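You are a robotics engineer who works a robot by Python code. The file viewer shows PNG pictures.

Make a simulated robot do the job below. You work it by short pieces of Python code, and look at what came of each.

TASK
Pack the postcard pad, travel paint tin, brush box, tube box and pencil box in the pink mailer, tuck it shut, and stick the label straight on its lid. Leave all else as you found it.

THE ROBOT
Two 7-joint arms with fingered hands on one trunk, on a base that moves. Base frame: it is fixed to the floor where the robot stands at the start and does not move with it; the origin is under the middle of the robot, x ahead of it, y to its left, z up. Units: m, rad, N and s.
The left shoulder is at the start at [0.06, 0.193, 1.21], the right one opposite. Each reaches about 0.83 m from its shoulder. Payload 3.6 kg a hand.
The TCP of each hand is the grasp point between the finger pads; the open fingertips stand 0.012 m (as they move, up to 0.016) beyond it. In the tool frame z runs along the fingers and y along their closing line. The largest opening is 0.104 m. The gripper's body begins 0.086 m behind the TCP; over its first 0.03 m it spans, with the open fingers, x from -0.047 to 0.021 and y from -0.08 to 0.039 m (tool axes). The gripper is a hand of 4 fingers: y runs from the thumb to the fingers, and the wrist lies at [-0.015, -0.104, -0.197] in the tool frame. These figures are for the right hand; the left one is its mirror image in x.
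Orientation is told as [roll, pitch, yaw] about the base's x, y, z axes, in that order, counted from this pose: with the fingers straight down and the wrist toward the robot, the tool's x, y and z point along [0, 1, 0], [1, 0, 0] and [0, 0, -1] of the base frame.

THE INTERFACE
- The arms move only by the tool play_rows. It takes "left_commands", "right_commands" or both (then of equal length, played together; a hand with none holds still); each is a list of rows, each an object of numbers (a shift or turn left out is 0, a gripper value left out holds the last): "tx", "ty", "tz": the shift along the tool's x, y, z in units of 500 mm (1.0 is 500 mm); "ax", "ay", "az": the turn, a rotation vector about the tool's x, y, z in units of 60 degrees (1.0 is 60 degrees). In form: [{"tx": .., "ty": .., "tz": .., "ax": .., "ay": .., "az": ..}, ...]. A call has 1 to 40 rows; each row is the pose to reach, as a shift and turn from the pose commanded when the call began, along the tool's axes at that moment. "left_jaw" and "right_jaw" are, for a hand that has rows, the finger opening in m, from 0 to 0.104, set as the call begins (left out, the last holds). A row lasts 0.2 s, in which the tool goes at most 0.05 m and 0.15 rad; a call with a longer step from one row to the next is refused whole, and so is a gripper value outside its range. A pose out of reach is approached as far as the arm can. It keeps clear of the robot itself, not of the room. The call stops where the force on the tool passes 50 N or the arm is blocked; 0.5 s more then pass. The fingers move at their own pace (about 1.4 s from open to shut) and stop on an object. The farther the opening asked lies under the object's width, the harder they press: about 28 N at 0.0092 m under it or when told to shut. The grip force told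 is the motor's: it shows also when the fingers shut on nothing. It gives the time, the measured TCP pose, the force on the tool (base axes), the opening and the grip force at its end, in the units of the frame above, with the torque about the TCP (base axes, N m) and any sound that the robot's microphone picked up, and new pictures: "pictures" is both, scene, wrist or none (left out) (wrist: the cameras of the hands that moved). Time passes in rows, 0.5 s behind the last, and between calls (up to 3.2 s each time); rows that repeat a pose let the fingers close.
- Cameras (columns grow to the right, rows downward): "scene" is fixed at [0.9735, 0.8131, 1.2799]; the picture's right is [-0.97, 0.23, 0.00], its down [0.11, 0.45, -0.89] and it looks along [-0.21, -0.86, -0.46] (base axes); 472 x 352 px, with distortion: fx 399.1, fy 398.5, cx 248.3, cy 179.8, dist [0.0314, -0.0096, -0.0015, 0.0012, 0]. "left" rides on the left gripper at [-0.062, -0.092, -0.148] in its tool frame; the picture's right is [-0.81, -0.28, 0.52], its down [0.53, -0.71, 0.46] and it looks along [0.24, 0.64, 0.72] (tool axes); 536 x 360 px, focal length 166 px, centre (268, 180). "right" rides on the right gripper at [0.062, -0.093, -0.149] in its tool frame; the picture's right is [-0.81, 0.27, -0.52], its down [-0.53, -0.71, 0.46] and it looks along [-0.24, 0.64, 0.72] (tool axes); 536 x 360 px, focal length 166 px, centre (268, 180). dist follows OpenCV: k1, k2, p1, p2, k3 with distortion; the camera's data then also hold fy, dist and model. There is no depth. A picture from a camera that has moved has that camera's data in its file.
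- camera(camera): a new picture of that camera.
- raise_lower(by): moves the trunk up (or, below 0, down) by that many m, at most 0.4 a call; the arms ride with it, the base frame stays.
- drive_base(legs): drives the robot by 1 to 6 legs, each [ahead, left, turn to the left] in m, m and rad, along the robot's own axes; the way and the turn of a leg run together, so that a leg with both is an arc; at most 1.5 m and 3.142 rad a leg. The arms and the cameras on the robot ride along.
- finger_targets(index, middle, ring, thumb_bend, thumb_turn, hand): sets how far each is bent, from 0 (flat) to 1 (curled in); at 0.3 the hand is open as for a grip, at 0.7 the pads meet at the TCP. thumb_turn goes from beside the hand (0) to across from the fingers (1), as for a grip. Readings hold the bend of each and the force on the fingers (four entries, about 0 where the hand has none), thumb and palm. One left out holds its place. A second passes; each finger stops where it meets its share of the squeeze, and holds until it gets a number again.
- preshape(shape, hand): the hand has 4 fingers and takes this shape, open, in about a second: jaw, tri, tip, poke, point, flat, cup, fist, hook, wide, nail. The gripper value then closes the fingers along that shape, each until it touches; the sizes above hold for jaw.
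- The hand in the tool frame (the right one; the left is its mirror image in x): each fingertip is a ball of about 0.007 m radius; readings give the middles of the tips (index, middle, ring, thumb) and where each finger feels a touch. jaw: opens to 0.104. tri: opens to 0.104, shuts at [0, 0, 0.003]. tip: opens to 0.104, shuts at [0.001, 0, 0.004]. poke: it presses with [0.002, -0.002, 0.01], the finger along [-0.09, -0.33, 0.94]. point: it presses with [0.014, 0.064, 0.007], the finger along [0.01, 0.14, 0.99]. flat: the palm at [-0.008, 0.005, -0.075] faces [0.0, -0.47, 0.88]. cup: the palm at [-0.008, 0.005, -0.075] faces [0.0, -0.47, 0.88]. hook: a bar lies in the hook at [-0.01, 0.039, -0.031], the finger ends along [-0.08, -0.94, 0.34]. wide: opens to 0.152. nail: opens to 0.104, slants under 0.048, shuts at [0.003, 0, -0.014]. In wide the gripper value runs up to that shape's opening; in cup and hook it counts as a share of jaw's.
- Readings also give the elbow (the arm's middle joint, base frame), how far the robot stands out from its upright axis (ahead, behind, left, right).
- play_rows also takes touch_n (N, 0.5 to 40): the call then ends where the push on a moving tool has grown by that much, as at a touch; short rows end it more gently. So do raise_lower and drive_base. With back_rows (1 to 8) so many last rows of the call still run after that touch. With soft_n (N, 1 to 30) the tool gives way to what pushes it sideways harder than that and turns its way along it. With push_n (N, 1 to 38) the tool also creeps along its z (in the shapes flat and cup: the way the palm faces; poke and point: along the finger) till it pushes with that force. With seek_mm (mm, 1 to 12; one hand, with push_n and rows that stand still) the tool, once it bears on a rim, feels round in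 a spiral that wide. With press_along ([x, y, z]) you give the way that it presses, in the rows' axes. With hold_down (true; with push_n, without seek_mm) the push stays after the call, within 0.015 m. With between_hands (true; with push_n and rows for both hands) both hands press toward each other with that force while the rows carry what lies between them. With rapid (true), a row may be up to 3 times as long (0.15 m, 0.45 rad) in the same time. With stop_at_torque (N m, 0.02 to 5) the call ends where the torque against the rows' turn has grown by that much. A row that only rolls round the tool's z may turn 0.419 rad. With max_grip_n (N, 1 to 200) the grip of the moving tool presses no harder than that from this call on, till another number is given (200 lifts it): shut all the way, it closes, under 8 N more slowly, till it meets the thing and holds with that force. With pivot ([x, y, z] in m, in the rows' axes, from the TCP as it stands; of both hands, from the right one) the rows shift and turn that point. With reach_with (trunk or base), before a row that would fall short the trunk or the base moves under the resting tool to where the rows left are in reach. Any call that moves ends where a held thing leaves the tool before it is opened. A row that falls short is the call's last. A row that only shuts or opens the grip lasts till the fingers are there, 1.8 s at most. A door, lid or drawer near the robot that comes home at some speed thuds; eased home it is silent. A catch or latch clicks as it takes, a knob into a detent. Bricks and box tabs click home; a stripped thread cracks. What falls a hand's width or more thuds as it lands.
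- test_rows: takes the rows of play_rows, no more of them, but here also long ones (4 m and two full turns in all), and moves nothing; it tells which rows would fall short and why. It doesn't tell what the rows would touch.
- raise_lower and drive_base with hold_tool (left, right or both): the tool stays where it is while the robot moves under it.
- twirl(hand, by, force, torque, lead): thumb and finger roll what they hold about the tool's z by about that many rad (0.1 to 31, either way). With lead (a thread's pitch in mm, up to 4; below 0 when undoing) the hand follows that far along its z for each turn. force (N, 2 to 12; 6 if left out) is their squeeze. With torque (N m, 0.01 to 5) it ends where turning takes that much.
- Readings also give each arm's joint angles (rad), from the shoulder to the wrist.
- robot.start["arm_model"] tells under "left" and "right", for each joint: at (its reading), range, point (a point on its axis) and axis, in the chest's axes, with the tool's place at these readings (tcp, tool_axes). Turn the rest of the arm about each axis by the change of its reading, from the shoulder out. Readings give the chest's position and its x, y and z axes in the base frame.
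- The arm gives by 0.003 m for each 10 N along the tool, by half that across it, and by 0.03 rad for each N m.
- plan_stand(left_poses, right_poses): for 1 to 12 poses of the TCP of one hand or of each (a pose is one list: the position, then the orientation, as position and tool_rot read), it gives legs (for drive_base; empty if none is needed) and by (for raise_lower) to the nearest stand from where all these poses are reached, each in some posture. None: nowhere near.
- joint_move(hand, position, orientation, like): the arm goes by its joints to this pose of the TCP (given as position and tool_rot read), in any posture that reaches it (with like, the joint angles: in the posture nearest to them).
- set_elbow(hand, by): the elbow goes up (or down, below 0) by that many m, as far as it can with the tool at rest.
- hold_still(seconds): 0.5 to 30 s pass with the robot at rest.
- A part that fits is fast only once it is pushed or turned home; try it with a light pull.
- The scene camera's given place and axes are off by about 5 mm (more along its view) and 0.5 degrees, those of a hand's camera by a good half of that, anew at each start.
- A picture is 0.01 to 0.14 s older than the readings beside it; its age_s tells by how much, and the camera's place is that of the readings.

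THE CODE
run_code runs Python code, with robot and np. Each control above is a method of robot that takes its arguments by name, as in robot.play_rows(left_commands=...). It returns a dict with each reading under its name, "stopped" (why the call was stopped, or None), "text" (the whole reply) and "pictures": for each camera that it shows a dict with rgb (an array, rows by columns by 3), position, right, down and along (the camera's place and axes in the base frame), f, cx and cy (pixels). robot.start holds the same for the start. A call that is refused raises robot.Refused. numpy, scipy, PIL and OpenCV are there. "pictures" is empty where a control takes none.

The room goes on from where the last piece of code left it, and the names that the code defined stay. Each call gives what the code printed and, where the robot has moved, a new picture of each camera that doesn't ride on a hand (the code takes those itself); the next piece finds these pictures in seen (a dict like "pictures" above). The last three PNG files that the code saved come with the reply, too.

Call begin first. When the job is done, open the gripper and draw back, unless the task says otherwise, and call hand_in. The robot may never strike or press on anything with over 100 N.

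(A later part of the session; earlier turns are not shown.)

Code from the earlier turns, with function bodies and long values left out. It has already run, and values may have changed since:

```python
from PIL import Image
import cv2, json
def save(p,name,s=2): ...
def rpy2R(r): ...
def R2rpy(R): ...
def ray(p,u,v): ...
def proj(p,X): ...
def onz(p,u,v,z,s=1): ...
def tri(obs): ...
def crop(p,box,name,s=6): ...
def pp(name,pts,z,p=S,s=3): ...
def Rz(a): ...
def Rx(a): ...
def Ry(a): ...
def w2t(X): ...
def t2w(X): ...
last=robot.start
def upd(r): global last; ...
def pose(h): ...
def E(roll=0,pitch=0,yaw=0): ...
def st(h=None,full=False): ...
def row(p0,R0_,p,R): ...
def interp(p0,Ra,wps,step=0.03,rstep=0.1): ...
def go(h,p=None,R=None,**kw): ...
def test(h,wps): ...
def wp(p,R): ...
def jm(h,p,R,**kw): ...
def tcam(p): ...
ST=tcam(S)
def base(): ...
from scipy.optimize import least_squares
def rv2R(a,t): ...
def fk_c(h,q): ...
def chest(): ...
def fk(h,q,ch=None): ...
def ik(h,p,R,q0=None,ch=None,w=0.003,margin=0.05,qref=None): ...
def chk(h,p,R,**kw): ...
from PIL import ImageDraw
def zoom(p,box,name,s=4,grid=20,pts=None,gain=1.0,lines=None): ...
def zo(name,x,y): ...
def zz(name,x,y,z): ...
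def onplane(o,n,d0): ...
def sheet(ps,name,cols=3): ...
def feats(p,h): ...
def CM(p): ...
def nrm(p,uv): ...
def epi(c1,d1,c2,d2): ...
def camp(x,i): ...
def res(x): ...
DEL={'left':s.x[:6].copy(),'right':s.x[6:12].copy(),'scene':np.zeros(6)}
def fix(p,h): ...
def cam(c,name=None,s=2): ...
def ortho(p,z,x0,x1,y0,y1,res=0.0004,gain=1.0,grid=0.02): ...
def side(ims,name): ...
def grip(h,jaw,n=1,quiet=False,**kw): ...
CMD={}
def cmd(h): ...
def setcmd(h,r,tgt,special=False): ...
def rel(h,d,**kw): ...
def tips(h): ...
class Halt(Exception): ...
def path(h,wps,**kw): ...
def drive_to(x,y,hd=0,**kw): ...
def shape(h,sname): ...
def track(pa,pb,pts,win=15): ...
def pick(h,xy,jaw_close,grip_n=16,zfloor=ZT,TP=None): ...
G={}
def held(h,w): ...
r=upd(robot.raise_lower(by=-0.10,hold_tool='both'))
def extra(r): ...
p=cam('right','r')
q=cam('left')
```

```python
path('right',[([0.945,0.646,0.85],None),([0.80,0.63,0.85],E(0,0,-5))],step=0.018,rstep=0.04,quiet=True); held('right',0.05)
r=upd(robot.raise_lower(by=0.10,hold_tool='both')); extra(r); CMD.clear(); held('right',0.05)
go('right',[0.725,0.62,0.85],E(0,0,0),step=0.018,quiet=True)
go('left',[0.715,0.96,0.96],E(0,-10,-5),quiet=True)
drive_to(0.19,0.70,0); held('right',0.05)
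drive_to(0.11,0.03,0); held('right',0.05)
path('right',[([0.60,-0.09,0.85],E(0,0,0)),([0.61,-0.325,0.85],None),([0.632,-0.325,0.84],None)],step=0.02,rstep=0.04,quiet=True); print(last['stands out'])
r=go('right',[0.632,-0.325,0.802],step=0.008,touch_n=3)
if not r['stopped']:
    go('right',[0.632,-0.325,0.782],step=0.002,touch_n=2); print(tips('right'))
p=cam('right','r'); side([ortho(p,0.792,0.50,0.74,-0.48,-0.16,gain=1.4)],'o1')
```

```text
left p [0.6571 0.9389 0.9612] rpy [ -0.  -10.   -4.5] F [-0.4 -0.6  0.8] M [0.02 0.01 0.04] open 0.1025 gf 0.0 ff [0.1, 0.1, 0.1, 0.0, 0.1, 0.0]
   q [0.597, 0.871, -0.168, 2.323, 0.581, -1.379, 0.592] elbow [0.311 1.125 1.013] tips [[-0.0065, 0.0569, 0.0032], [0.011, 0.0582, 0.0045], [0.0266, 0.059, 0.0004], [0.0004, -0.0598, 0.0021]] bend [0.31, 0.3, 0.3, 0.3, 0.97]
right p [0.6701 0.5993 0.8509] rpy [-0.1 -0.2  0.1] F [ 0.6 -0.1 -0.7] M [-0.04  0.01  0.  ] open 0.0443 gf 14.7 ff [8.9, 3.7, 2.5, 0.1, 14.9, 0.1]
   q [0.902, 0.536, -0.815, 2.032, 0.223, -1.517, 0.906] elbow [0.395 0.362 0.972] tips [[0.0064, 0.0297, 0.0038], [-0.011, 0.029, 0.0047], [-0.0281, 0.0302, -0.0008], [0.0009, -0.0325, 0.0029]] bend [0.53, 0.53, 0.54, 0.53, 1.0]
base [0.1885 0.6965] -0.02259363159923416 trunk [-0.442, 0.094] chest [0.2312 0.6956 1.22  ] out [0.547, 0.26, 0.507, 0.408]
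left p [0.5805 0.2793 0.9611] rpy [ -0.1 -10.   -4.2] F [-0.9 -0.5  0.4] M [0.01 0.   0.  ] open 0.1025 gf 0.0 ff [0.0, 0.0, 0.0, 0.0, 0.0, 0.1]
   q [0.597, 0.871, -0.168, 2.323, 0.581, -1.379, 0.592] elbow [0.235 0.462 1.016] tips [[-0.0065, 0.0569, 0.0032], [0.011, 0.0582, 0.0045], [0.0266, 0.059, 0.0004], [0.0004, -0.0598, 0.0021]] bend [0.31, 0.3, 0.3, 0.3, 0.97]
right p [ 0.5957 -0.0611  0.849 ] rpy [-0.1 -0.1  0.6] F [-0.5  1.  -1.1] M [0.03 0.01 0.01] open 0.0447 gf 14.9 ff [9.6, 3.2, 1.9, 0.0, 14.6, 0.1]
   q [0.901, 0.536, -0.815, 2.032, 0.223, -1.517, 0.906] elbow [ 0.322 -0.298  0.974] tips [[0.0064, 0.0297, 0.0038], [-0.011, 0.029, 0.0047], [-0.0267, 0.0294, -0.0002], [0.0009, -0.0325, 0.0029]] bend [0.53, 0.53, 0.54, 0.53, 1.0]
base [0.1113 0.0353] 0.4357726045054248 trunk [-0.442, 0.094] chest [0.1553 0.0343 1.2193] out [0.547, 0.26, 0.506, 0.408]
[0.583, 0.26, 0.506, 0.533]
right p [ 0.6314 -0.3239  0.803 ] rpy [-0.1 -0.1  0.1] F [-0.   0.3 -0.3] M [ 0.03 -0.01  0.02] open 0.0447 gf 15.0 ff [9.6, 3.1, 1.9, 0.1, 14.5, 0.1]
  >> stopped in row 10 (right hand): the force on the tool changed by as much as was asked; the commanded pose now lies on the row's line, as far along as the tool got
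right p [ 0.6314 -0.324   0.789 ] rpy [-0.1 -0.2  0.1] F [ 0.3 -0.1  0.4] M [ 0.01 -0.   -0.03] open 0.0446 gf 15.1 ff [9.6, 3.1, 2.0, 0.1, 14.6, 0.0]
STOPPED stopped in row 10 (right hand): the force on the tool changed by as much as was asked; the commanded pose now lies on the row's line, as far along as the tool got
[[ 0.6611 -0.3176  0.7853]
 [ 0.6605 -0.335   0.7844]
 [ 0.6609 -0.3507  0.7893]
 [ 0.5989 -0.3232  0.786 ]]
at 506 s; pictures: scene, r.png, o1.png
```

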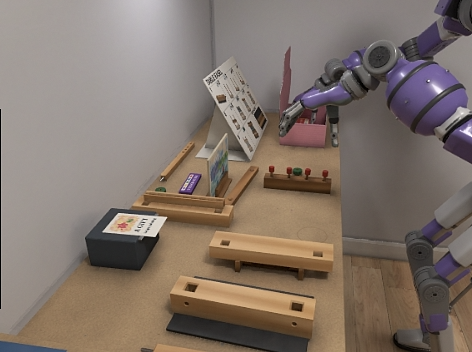

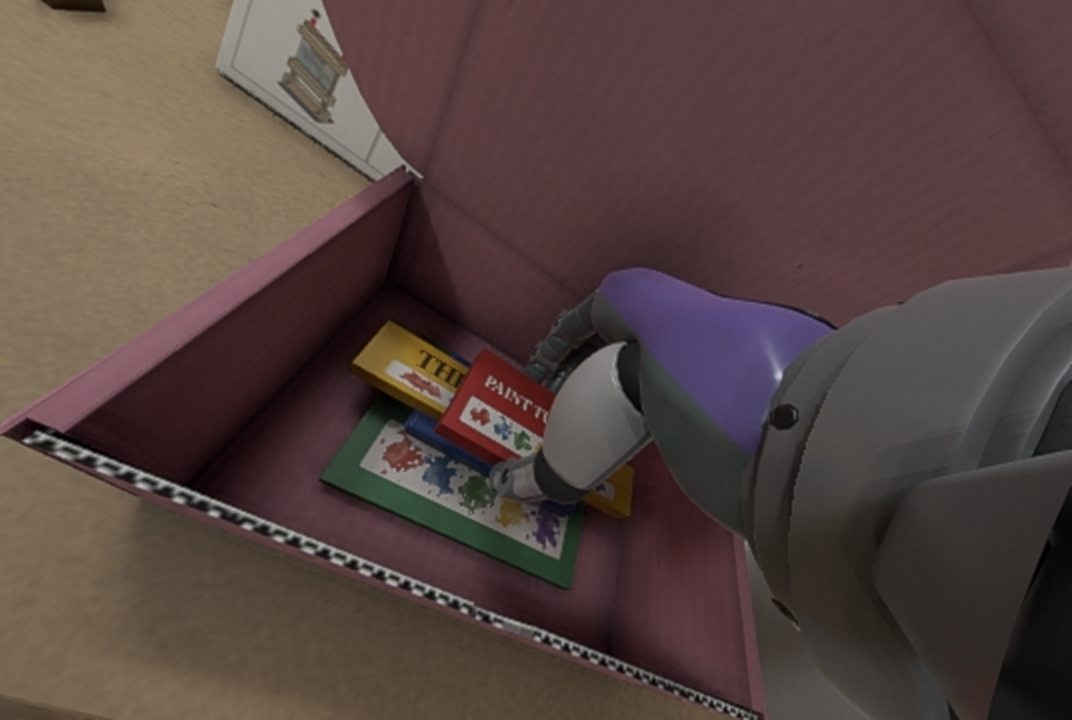

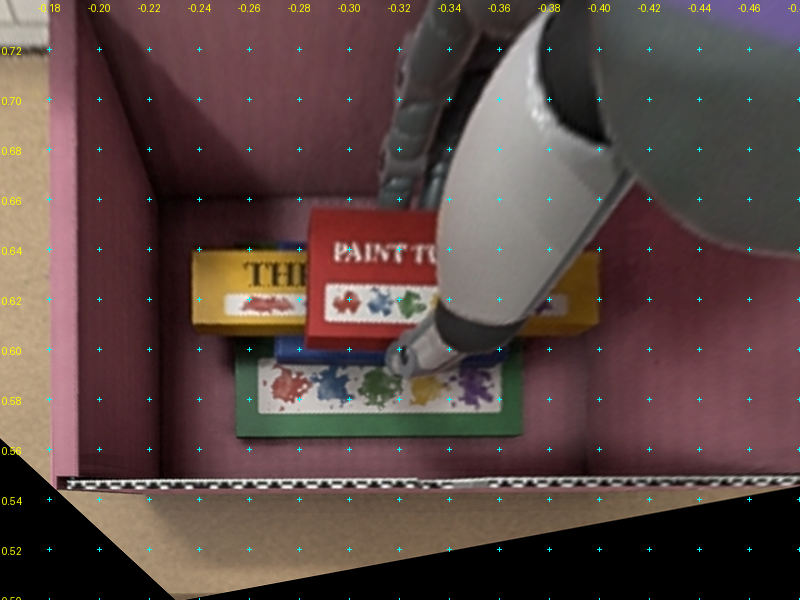

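```python
grip('right',0.064,n=3)
go('right',[0.631,-0.325,0.87],step=0.01,touch_n=3)
p=cam('right'); side([ortho(p,0.792,0.50,0.74,-0.48,-0.16,gain=1.4)],'o1')
path('right',[([0.60,-0.32,0.90],E(0,0,0)),([0.58,-0.16,0.95],E(0,-5,0))],quiet=True,jaw=0.052)
drive_to(0.13,0.33,0); drive_to(0.25,0.33,0)
go('left',[0.83,0.44,0.96],E(0,0,-20),quiet=True)
go('right',[0.82,0.06,0.97],E(0,5,0)); st(full=True)
p=cam('right','r'); q=cam('left','l')
```

```text
right p [ 0.6316 -0.3241  0.7888] rpy [-0.1 -0.2  0.1] F [ 0.3 -0.4 -0.2] M [-0.   -0.01 -0.01] open 0.065 gf 0.0 ff [0.1, 0.0, 0.0, 0.0, 0.0, 0.0]
   tips [[0.0063, 0.0391, 0.0038], [-0.0106, 0.0395, 0.0042], [-0.0275, 0.0389, 0.0], [0.0006, -0.04, 0.0031]]
right p [ 0.6318 -0.3256  0.87  ] rpy [-0.1 -0.2  0. ] F [ 0.4 -0.2  0.4] M [ 0.01 -0.    0.03] open 0.065 gf 0.0 ff [0.1, 0.0, 0.0, 0.0, 0.0, 0.0]
left p [0.602  0.5672 0.9601] rpy [-0.1 -9.9 -4.7] F [ 0.5  0.9 -0.4] M [-0.01 -0.02 -0.01] open 0.1025 gf 0.1 ff [0.0, 0.0, 0.0, 0.0, 0.1, 0.1]
   q [0.597, 0.871, -0.168, 2.321, 0.581, -1.379, 0.592] elbow [0.258 0.752 1.014] tips [[-0.0065, 0.0569, 0.0032], [0.011, 0.0582, 0.0045], [0.0266, 0.059, 0.0004], [0.0004, -0.0598, 0.0021]] bend [0.31, 0.3, 0.3, 0.3, 0.97]
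right p [0.5974 0.1259 0.9518] rpy [ 0.1 -5.  -0.9] F [-0.7  0.5  0.4] M [ 0.01 -0.   -0.04] open 0.0522 gf 0.1 ff [0.0, 0.0, 0.0, 0.0, 0.0, 0.0]
   q [0.901, 0.894, -0.569, 2.318, 0.518, -1.534, 0.902] elbow [ 0.308 -0.101  1.036] tips [[0.0056, 0.0328, 0.0034], [-0.0103, 0.0333, 0.0042], [-0.0268, 0.0343, 0.0], [-0.0004, -0.0342, 0.0032]] bend [0.5, 0.5, 0.5, 0.5, 1.0]
base [0.1341 0.3236] 0.034702147913848215 trunk [-0.442, 0.094] chest [0.1737 0.3249 1.2199] out [0.542, 0.26, 0.507, 0.501]
left p [0.7198 0.5735 0.9591] rpy [-0.1 -9.9 -4.7] F [0.4 0.5 0.3] M [0.03 0.03 0.01] open 0.1025 gf 0.1 ff [0.1, 0.1, 0.0, 0.1, 0.0, 0.0]
   q [0.597, 0.871, -0.168, 2.321, 0.581, -1.379, 0.592] elbow [0.376 0.756 1.014] tips [[-0.0065, 0.0569, 0.0032], [0.011, 0.0582, 0.0045], [0.0266, 0.059, 0.0004], [0.0004, -0.0598, 0.0021]] bend [0.31, 0.3, 0.3, 0.3, 0.97]
right p [0.7155 0.1309 0.9504] rpy [ 0.1 -4.9 -0.9] F [ 0.6 -0.4  0.9] M [ 0.02  0.02 -0.01] open 0.0522 gf 0.1 ff [0.0, 0.0, 0.0, 0.0, 0.0, 0.1]
   q [0.901, 0.894, -0.569, 2.318, 0.518, -1.534, 0.902] elbow [ 0.425 -0.097  1.039] tips [[0.0056, 0.0328, 0.0034], [-0.0103, 0.0333, 0.0042], [-0.0268, 0.0343, 0.0], [-0.0004, -0.0342, 0.0032]] bend [0.5, 0.5, 0.5, 0.5, 1.0]
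base [0.2479 0.328 ] -0.07988941111231654 trunk [-0.442, 0.094] chest [0.2934 0.3299 1.2191] out [0.543, 0.26, 0.506, 0.501]
right p [0.8205 0.059  0.97  ] rpy [0.2 5.2 0.1] F [-0.4  0.6 -0.2] M [ 0.   -0.03  0.  ] open 0.0522 gf 0.1 ff [0.0, 0.0, 0.0, 0.0, 0.0, 0.0]
left p [0.8277 0.4396 0.9601] rpy [ -0.1  -0.2 -19.9] F [-0.3 -0.3 -0.5] M [0.   0.02 0.  ] open 0.1025 gf 0.0 ff [0.0, 0.0, 0.0, 0.1, 0.0, 0.0]
   q [1.199, 0.449, -0.583, 1.751, 0.63, -1.51, 0.325] elbow [0.531 0.643 1.025] tips [[-0.0065, 0.0569, 0.0032], [0.011, 0.0582, 0.0045], [0.0266, 0.059, 0.0004], [0.0004, -0.0598, 0.0021]] bend [0.31, 0.3, 0.3, 0.3, 0.97]
right p [0.8205 0.059  0.97  ] rpy [0.2 5.2 0.1] F [-0.4  0.6 -0.2] M [ 0.   -0.03  0.  ] open 0.0522 gf 0.1 ff [0.0, 0.0, 0.0, 0.0, 0.0, 0.0]
   q [1.227, 0.789, -0.56, 1.71, 0.801, -1.508, 0.487] elbow [ 0.49  -0.073  1.067] tips [[0.0056, 0.0328, 0.0034], [-0.0103, 0.0333, 0.0042], [-0.0268, 0.0343, 0.0], [-0.0004, -0.0342, 0.0032]] bend [0.5, 0.5, 0.5, 0.5, 1.0]
base [0.2483 0.328 ] -0.07988941111231654 trunk [-0.442, 0.094] chest [0.2907 0.3308 1.2203] out [0.657, 0.26, 0.389, 0.481]
at 522 s; pictures: scene, o1.png, r.png, l.png
```

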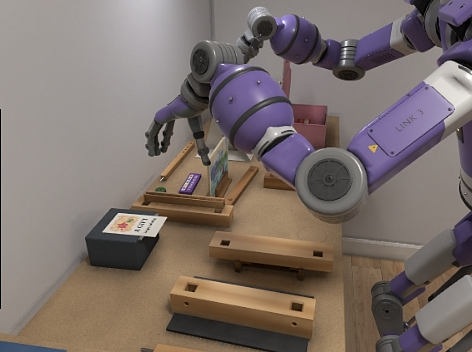

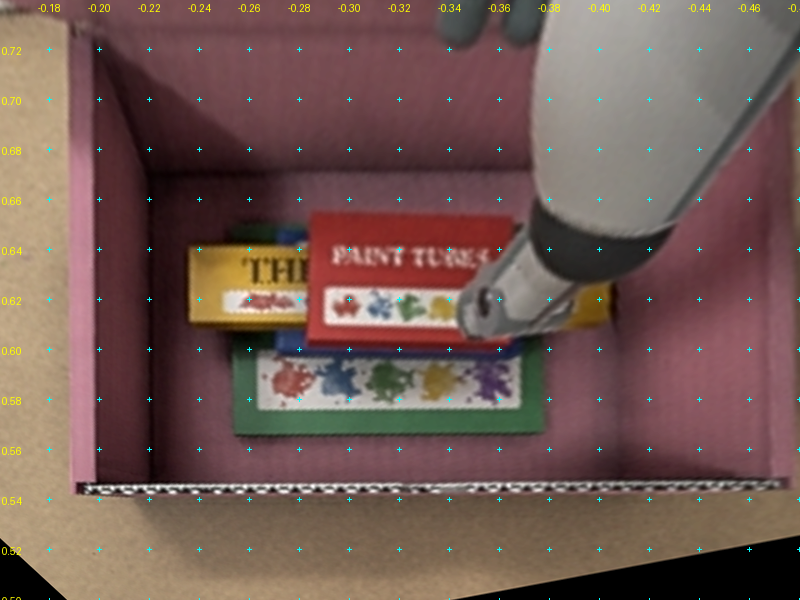

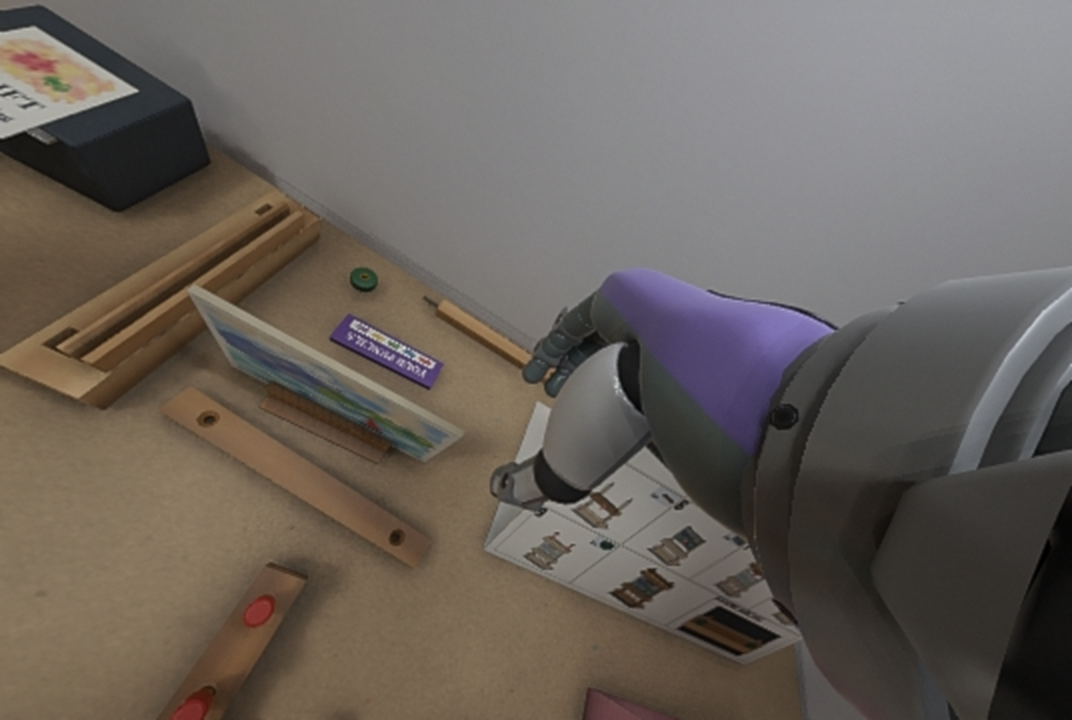

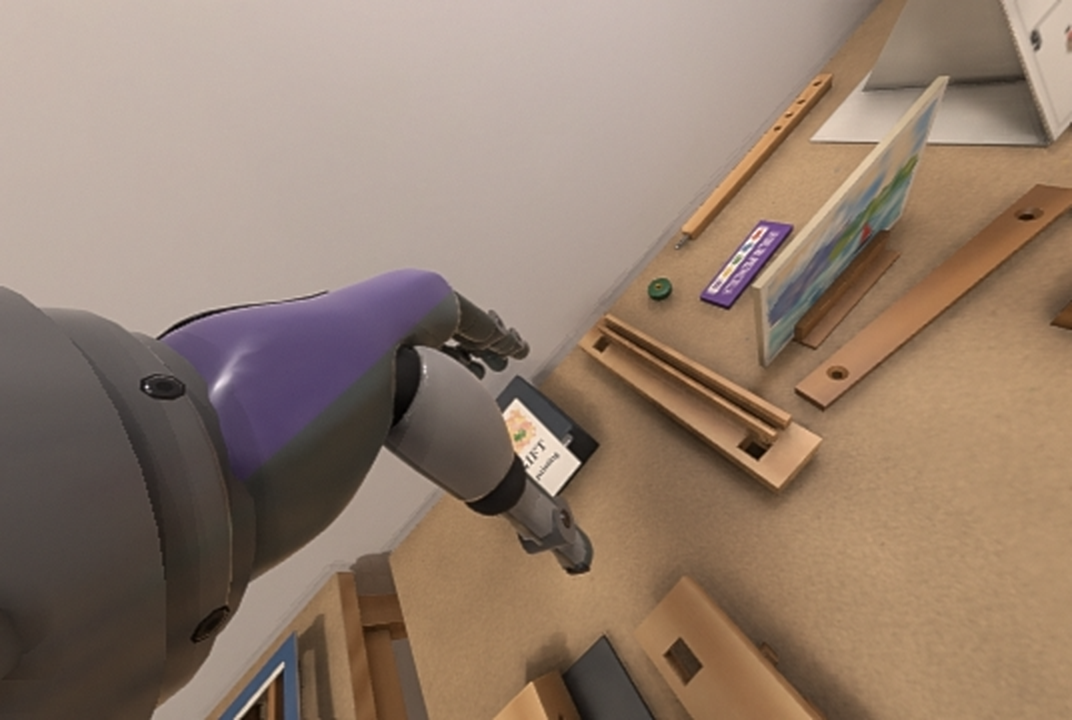

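```python
zoom(p,(80,120,280,250),'pa',6,gain=1.4); zoom(q,(310,25,490,200),'pb',6)
for n,a,b in [('pFL',(348,314),(700,295)),('pFR',(443,363),(761,221)),('pNR',(431,387),(793,225)),('pNL',(331,336),(729,304)),
  ('picTL',(190,287),(759,283)),('picTR',(464,432),(946,77)),('picBR',(424,461),(897,224)),('picBL',(236,367),(765,364)),('nut',(364,276),(659,287)),('rodtip',(441,302),(687,232))]:
    X,e=tri([(p,*a,2),(q,*b,2)]); G[n]=X; print(n,X,e)
side([ortho(p,0.751,0.84,1.02,0.08,0.30,gain=1.4),ortho(q,0.751,0.84,1.02,0.08,0.30)],'o1')
```

```text
pFL [0.9343 0.2269 0.7483] [0.0005 0.0005]
pFR [0.9424 0.108  0.7461] [0.0015 0.0015]
pNR [0.9076 0.105  0.7457] [0.001 0.001]
pNL [0.9003 0.2239 0.7482] [0.0014 0.0014]
picTL [0.8303 0.2686 0.8754] [0.0007 0.0007]
picTR [0.8333 0.0684 0.8707] [0.0021 0.0021]
picBR [0.8324 0.0682 0.7306] [0.0017 0.0017]
picBL [0.8301 0.2671 0.7448] [0. 0.]
nut [0.9837 0.2409 0.7553] [0.0017 0.0017]
rodtip [1.0132 0.1521 0.7532] [0.0028 0.0028]
at 522 s; pictures: pa.png, pb.png, o1.png
```

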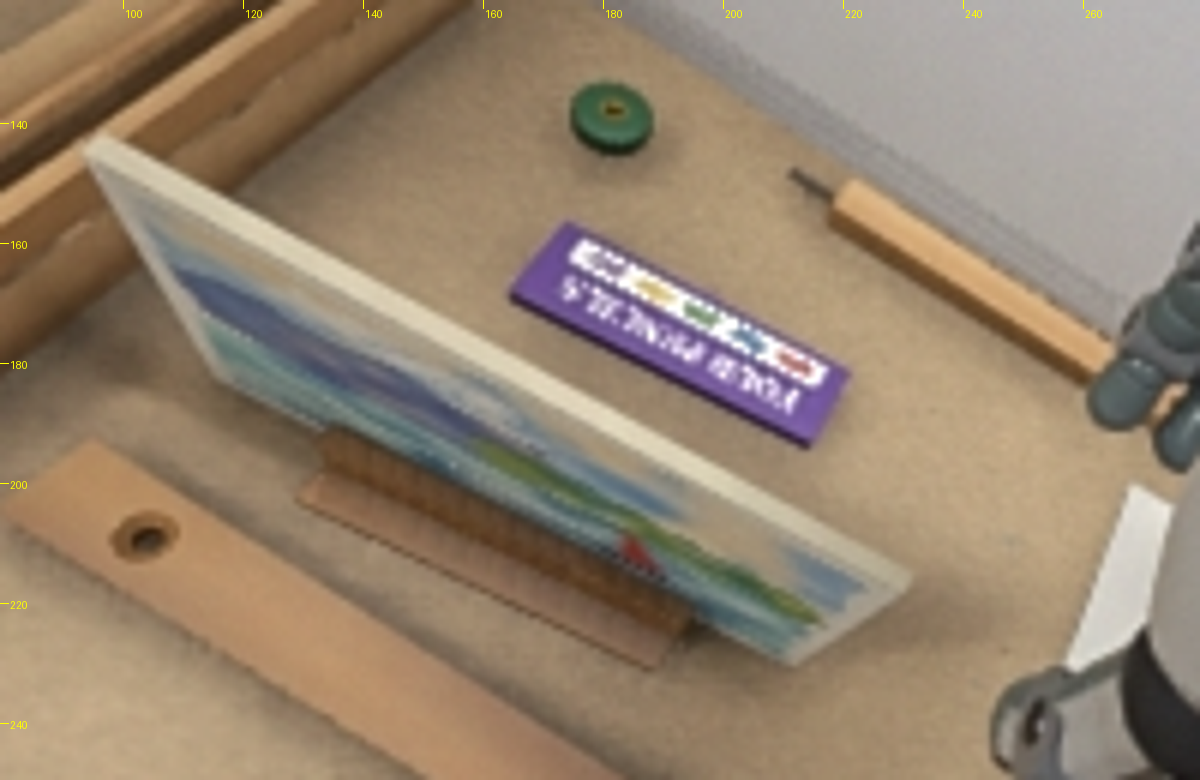

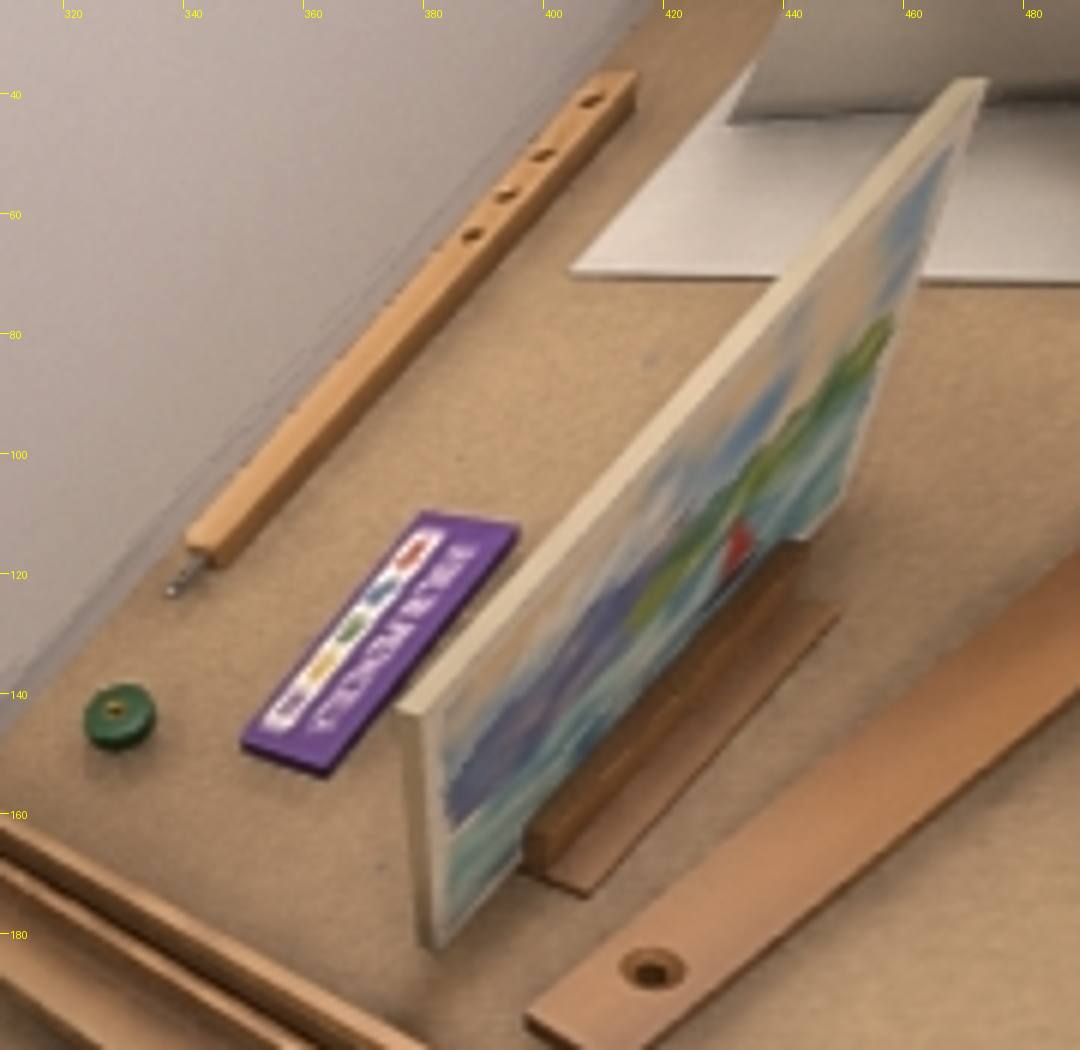

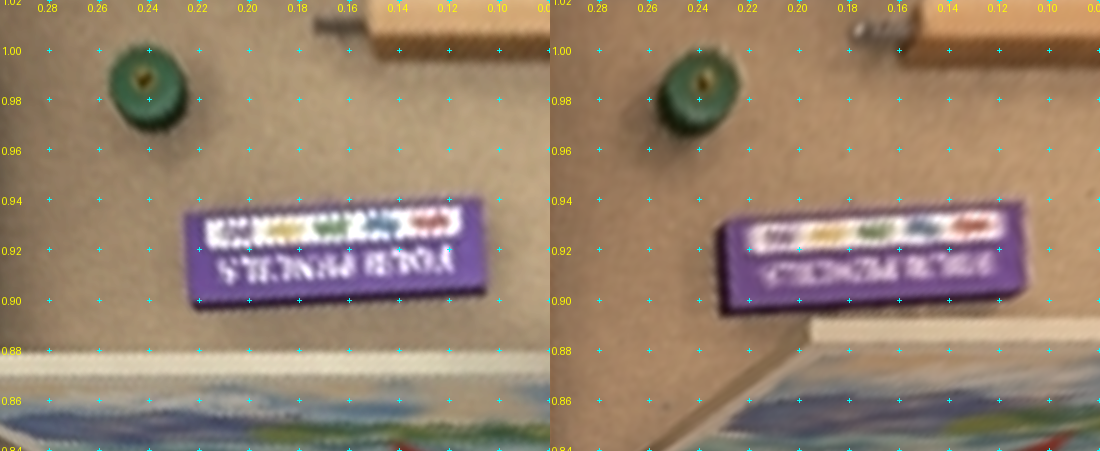

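```python
cor=[(G['lFL'],(308,698)),(G['lFR'],(354,639)),(G['lNR'],(502,650)),(G['lNL'],(469,710)),(G['dNLb'],(421,809)),
(G['yFR'],(513,765)),(G['yNR'],(553,768)),(G['yNL'],(459,958)),(G['yFL'],(408,954)),
(G['picTL'],(626,478)),(G['picTR'],(683,402)),([0.5435,-0.2004,0.740],(973,443)),([0.5435,-0.2,0.823],(978,376)),([0.545,-0.450,0.823],(982,319)),([0.704,-0.2004,0.740],(840,434)),
([0.4706,0.2224,0.747],(1046,624)),([0.6171,0.2287,0.747],(873,613)),([0.534,0.1243,0.803],(975,513)),([0.633,0.1261,0.803],(868,504)),(G['beamL'],(510,882)),(G['beamR'],(541,826))]
Xs=np.array([c[0] for c in cor],float); Us=(np.array([c[1] for c in cor])+.5)/3-.5
def rs(d):
    DEL['scene']=d; return np.r_[(proj(fix(ST,'scene'),Xs)-Us).ravel(),d/np.array([.006]*3+[.009]*3)*0.5]
sol=least_squares(rs,np.zeros(6),loss='soft_l1',f_scale=0.7,x_scale=1e-3); DEL['scene']=sol.x; print(sol.x, np.abs(rs(sol.x)[:-6]).mean())
def planeview(p,o,u,v,ur,vr,res=0.0005,gain=1.0,grid=0.02):
    us=np.arange(ur[0],ur[1],res); vs=np.arange(vr[0],vr[1],res)
    V,U=np.meshgrid(vs,us,indexing='ij'); W=np.array(o)+U.reshape(-1,1)*np.array(u)+V.reshape(-1,1)*np.array(v)
    uv=proj(p,W).reshape(len(vs),len(us),2).astype(np.float32)
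    im=cv2.remap(p['rgb'],uv[...,0],uv[...,1],cv2.INTER_CUBIC)
    im=Image.fromarray(np.clip(im*float(gain),0,255).astype(np.uint8)); d=ImageDraw.Draw(im)
    for b in np.arange(np.ceil(vr[0]/grid)*grid,vr[1],grid):
        r=(b-vr[0])/res; d.text((2,r-5),'%.2f'%b,fill=(255,255,0))
        for a in np.arange(np.ceil(ur[0]/grid)*grid,ur[1],grid):
            c=(a-ur[0])/res; d.line([(c-2,r),(c+2,r)],fill=(0,255,255)); d.line([(c,r-2),(c,r+2)],fill=(0,255,255))
    for a in np.arange(np.ceil(ur[0]/grid)*grid,ur[1],grid): d.text(((a-ur[0])/res-12,2),'%.2f'%a,fill=(255,255,0))
    return im
go('left',[0.70,0.58,0.92],E(-15,0,-25),quiet=True)
go('right',[0.84,0.25,0.93],E(0,0,0),quiet=True)
s1=cam('scene'); q=cam('left','l'); pr,Rr_=pose('right')
side([planeview(s1,pr+Rr_[:,0]*x,Rr_[:,1],Rr_[:,2],(-0.26,0.09),(-0.28,0.03),gain=1.3) for x in (-0.012,0.062)],'o1')
```

```text
[-0.0022 -0.004  -0.0122  0.0036 -0.0033 -0.0026] 0.4849798381115386
at 526 s; pictures: scene, l.png, o1.png
```

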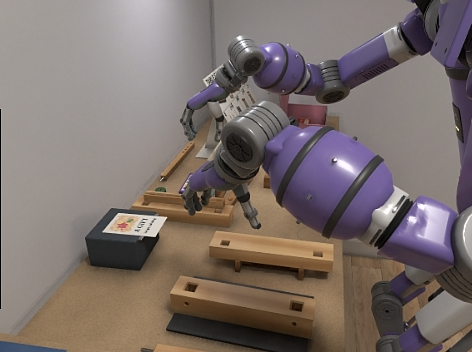

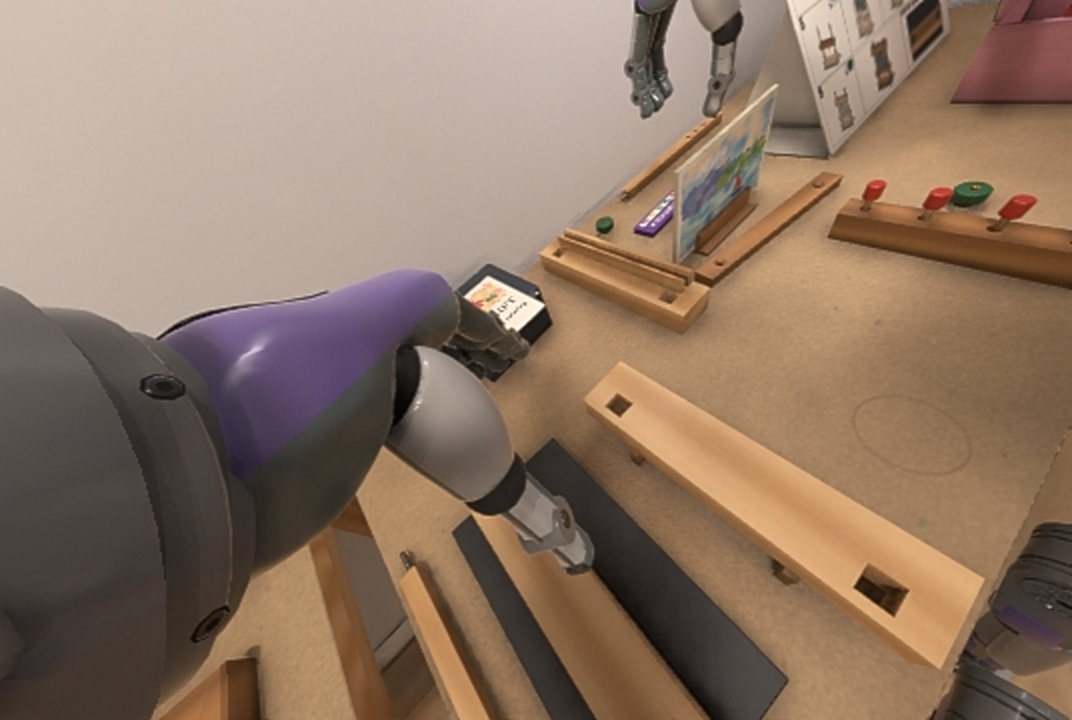

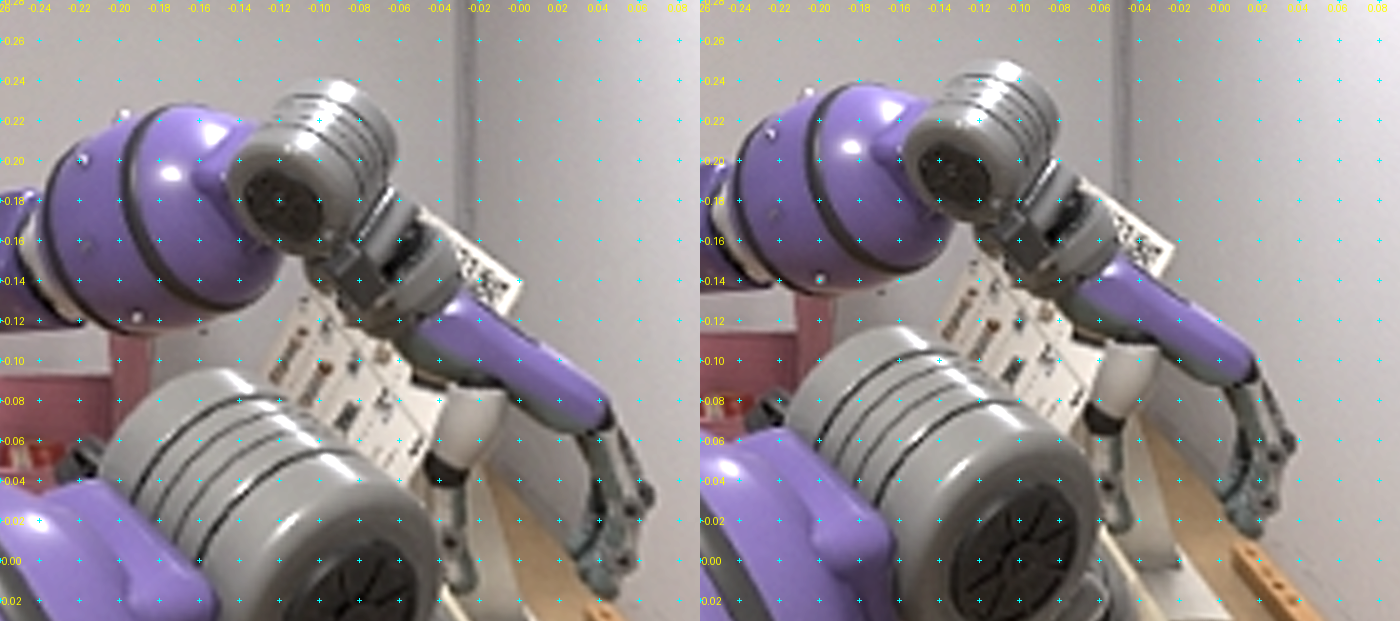

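```python
go('right',[0.88,0.17,0.94],E(0,2,3),jaw=0.075,quiet=True)
go('left',[0.86,0.52,0.92],E(0,0,-50),quiet=True)
r=upd(robot.raise_lower(by=-0.06,hold_tool='both')); extra(r); CMD.clear()
RG=E(0,0,3)@Rx(np.radians(1.5))
test('right',[([0.939,0.167,0.90],RG),([0.939,0.167,0.745],None)])
go('right',[0.939,0.167,0.90],RG,quiet=True)
go('right',[0.939,0.167,0.81],RG,step=0.012,touch_n=2); st(full=True)
q=cam('left','l'); print(q['position']); p=cam('right','r')
```

```text
every row is in reach
right fingertips at the last pose, as now bent (base frame): [[0.967, -0.247, 0.74], [0.962, -0.263, 0.74], [0.956, -0.278, 0.744], [0.882, -0.221, 0.743]]
right p [0.9394 0.168  0.8072] rpy [0.  1.6 3.2] F [-1.   0.1  0.2] M [-0.03 -0.03 -0.01] open 0.0747 gf 0.2 ff [0.0, 0.0, 0.0, 0.1, 0.1, 0.0]
left p [0.8591 0.5188 0.9193] rpy [  0.1   0.1 -50.2] F [-0.5 -0.2  0.1] M [-0.03 -0.   -0.01] open 0.1025 gf 0.1 ff [0.1, 0.0, 0.0, 0.0, 0.0, 0.0]
   q [1.4, 0.574, -0.469, 1.443, 1.136, -1.477, -0.456] elbow [0.551 0.681 1.002] tips [[-0.0065, 0.0569, 0.0032], [0.011, 0.0582, 0.0045], [0.0266, 0.059, 0.0004], [0.0004, -0.0598, 0.0021]] bend [0.31, 0.3, 0.3, 0.3, 0.97]
right p [0.9394 0.168  0.8072] rpy [0.  1.6 3.2] F [-1.   0.1  0.2] M [-0.03 -0.03 -0.01] open 0.0747 gf 0.2 ff [0.0, 0.0, 0.0, 0.1, 0.1, 0.0]
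   q [1.424, 0.361, -0.733, 1.124, 0.539, -1.147, 0.403] elbow [0.573 0.046 0.983] tips [[0.0064, 0.0433, 0.0034], [-0.0114, 0.045, 0.0046], [-0.026, 0.0443, -0.0003], [-0.0004, -0.0457, 0.0029]] bend [0.41, 0.41, 0.42, 0.41, 0.99]
base [0.2483 0.328 ] -0.07988941111231654 trunk [-0.382, 0.154] chest [0.3058 0.3304 1.1612] out [0.765, 0.263, 0.425, 0.362]
[0.7539 0.545  1.0614]
at 536 s; pictures: scene, l.png, r.png
```

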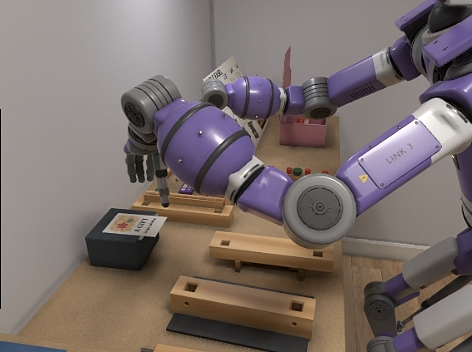

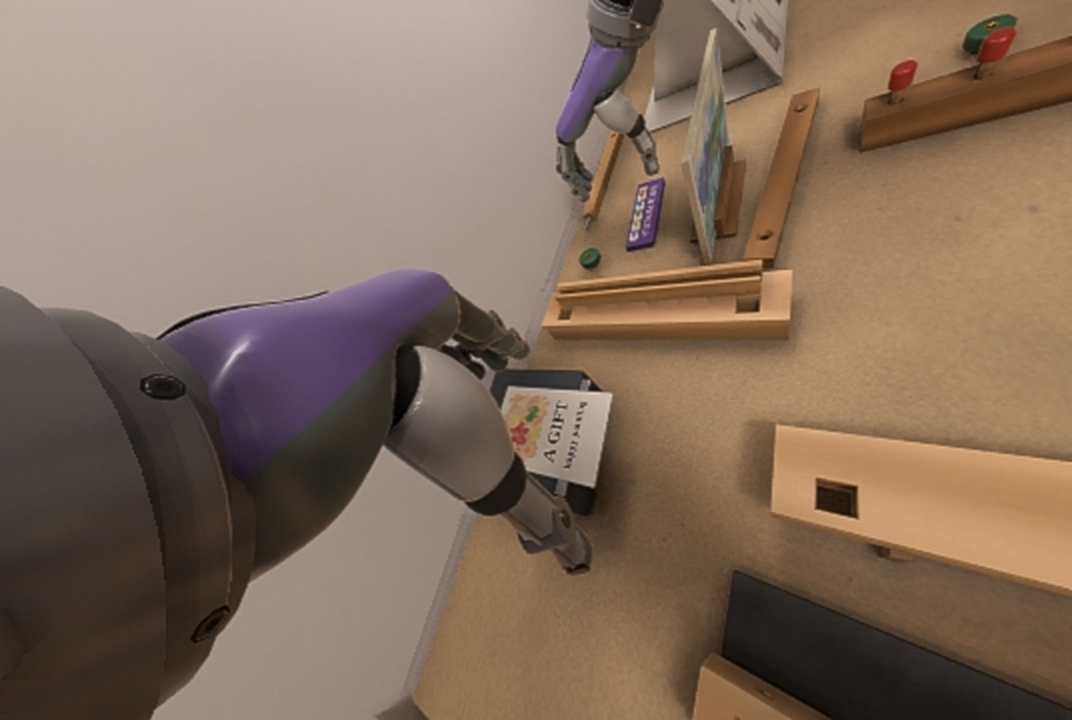

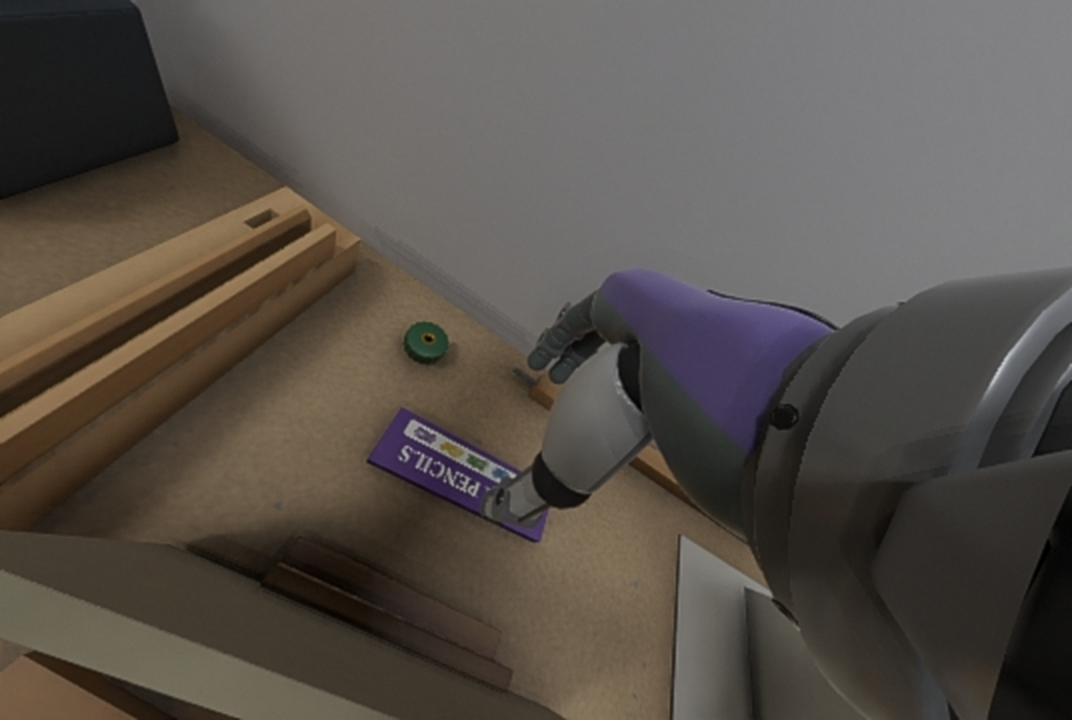

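```python
go('left',[0.90,0.50,0.90],E(0,0,-45)@Rx(np.radians(-12)),quiet=True)
q0=cam('left')
go('right',[0.939,0.167,0.775],RG,step=0.005,touch_n=2)
q=cam('left'); zoom(q,(250,0,420,170),'l',6); p=cam('right','r'); print(q['position'])
side([ortho(p,0.749,0.86,1.02,0.08,0.28,gain=1.4)],'o1'); print(tips('right'))
```

```text
right p [0.9402 0.1665 0.7745] rpy [0.1 1.6 2.8] F [ 0.4 -0.2  0. ] M [-0.01 -0.04  0.01] open 0.0747 gf 0.0 ff [0.1, 0.1, 0.1, 0.0, 0.0, 0.1]
[0.7719 0.5364 1.0198]
[[0.983  0.175  0.7699]
 [0.9856 0.1573 0.7686]
 [0.9857 0.1427 0.7735]
 [0.8945 0.1639 0.7729]]
at 539 s; pictures: scene, l.png, r.png, o1.png
```

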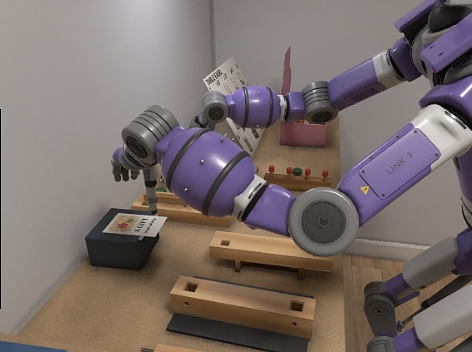

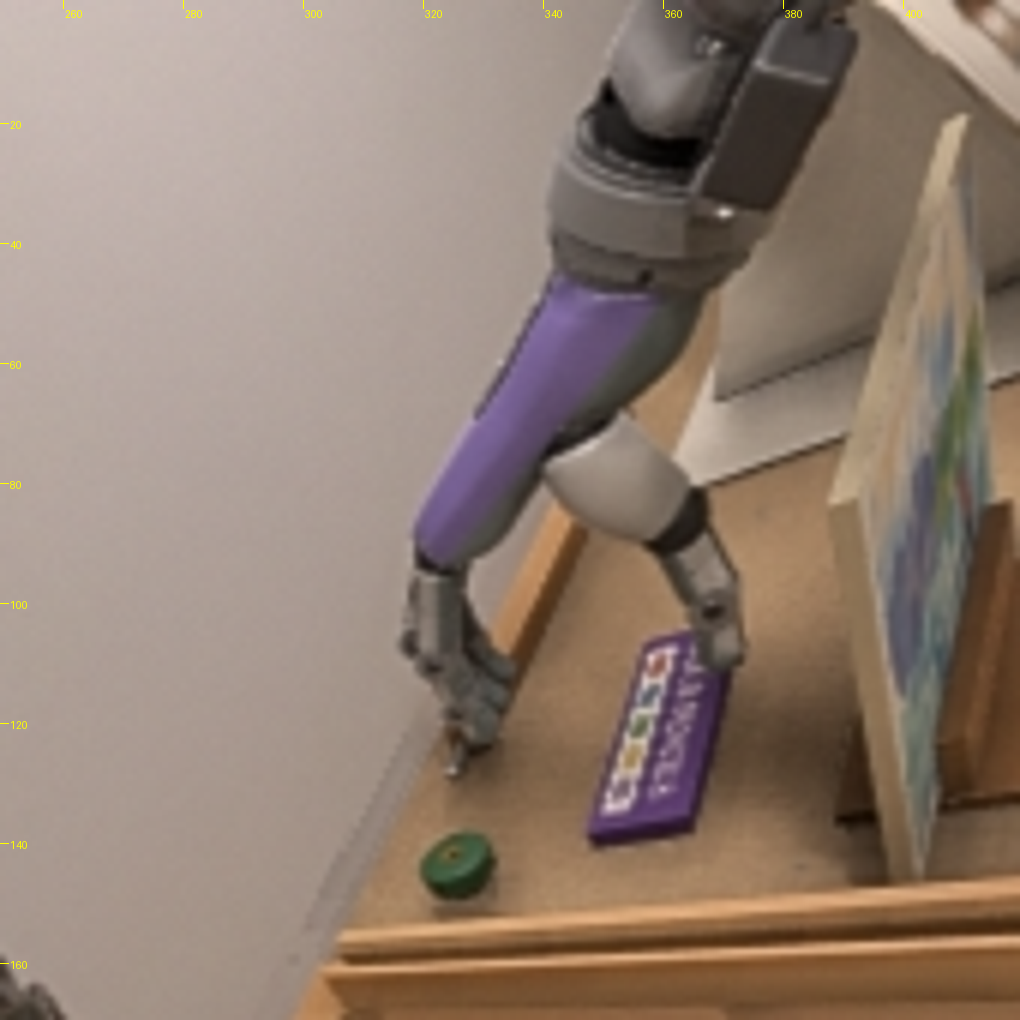

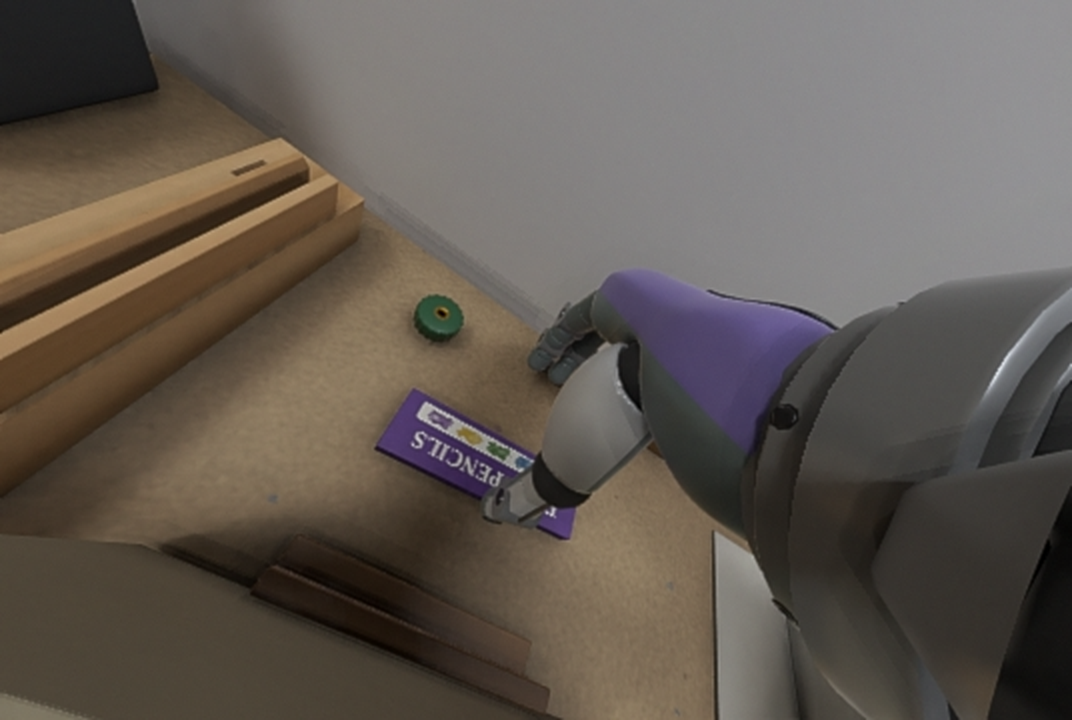

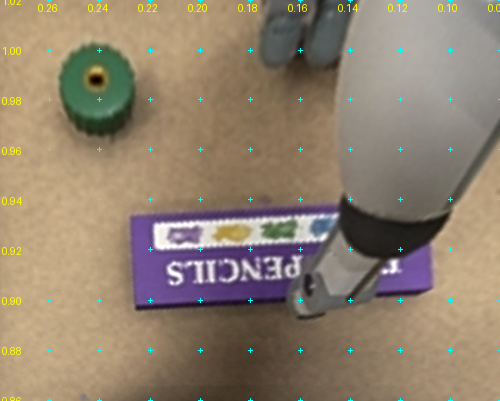

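```python
go('right',[0.9362,0.168,0.772],E(0,0,3),step=0.003,quiet=True)
go('right',[0.9362,0.168,0.744],step=0.002,touch_n=2); print(tips('right'))
q=cam('left'); zoom(q,(250,0,420,170),'l',6)
print(track(q0,q,[(390,83),(409,20),(401,143)],7).astype(float).round(2).tolist())
if tips('right')[3][2]<0.752:
    grip('right',0.012,n=9,push_n=3,max_grip_n=13); CMD.clear(); print(tips('right'))
    p0=cam('right'); rel('right',[0,0,0.02],step=0.005)
    p1=cam('right'); upd(robot.hold_still(seconds=4)); p2=cam('right'); st('right')
    TP=[(232,183),(246,191),(260,199),(228,196),(243,205)]
    print(track(p0,p1,TP,9).astype(float).round(2).tolist()); print(track(p0,p2,TP,9).astype(float).round(2).tolist())
    zoom(p2,(170,130,330,290),'r',5,gain=1.4)
```

```text
>> stopped in row 14 (right hand): the force on the tool changed by as much as was asked; the commanded pose now lies on the row's line, as far along as the tool got
right p [0.9372 0.1679 0.7515] rpy [ 0.2 -0.3  3.3] F [-0.2 -0.8  0.1] M [ 0.02 -0.04 -0.01] open 0.0746 gf 0.1 ff [0.0, 0.7, 0.1, 0.0, 0.1, 0.0]
STOPPED stopped in row 14 (right hand): the force on the tool changed by as much as was asked; the commanded pose now lies on the row's line, as far along as the tool got
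[[0.98   0.1767 0.7483]
 [0.9818 0.1588 0.7473]
 [0.9829 0.1444 0.7519]
 [0.8916 0.1648 0.7484]]
[[-0.87, 0.56], [-0.07, -0.39], [-0.06, 0.46]]
right p [0.9372 0.1681 0.7515] rpy [ 0.2 -0.2  3.3] F [0.  0.7 2. ] M [ 0.    0.01 -0.03] open 0.0295 gf 12.7 ff [8.3, 3.4, 1.9, 0.0, 14.1, 0.1]
   tips [[0.006, 0.0195, 0.0036], [-0.0104, 0.0198, 0.0038], [-0.0277, 0.0193, 0.0003], [0.0006, -0.0243, 0.0027]]
[[0.9563 0.1752 0.748 ]
 [0.9576 0.1588 0.7477]
 [0.958  0.1415 0.7511]
 [0.9129 0.1673 0.7487]]
right p [0.9355 0.1672 0.7705] rpy [ 0.2 -0.2  3.3] F [-0.5 -0.2 -0.2] M [0.   0.01 0.  ] open 0.0295 gf 13.3 ff [7.2, 3.4, 2.2, 0.1, 13.0, 0.0]
right p [0.9355 0.1673 0.7704] rpy [ 0.2 -0.2  3.3] F [-0.2  0.2  0.3] M [ 0.    0.01 -0.03] open 0.0289 gf 13.2 ff [6.8, 3.1, 2.6, 0.1, 12.5, 0.0]
[[-0.29, 0.05], [-0.27, 0.04], [-0.23, 0.07], [0.33, 0.28], [0.35, 0.38]]
[[-0.72, 0.47], [-0.8, 0.27], [-0.48, 0.19], [-0.14, 0.66], [-0.08, 0.54]]
at 552 s; pictures: scene, l.png, r.png
```

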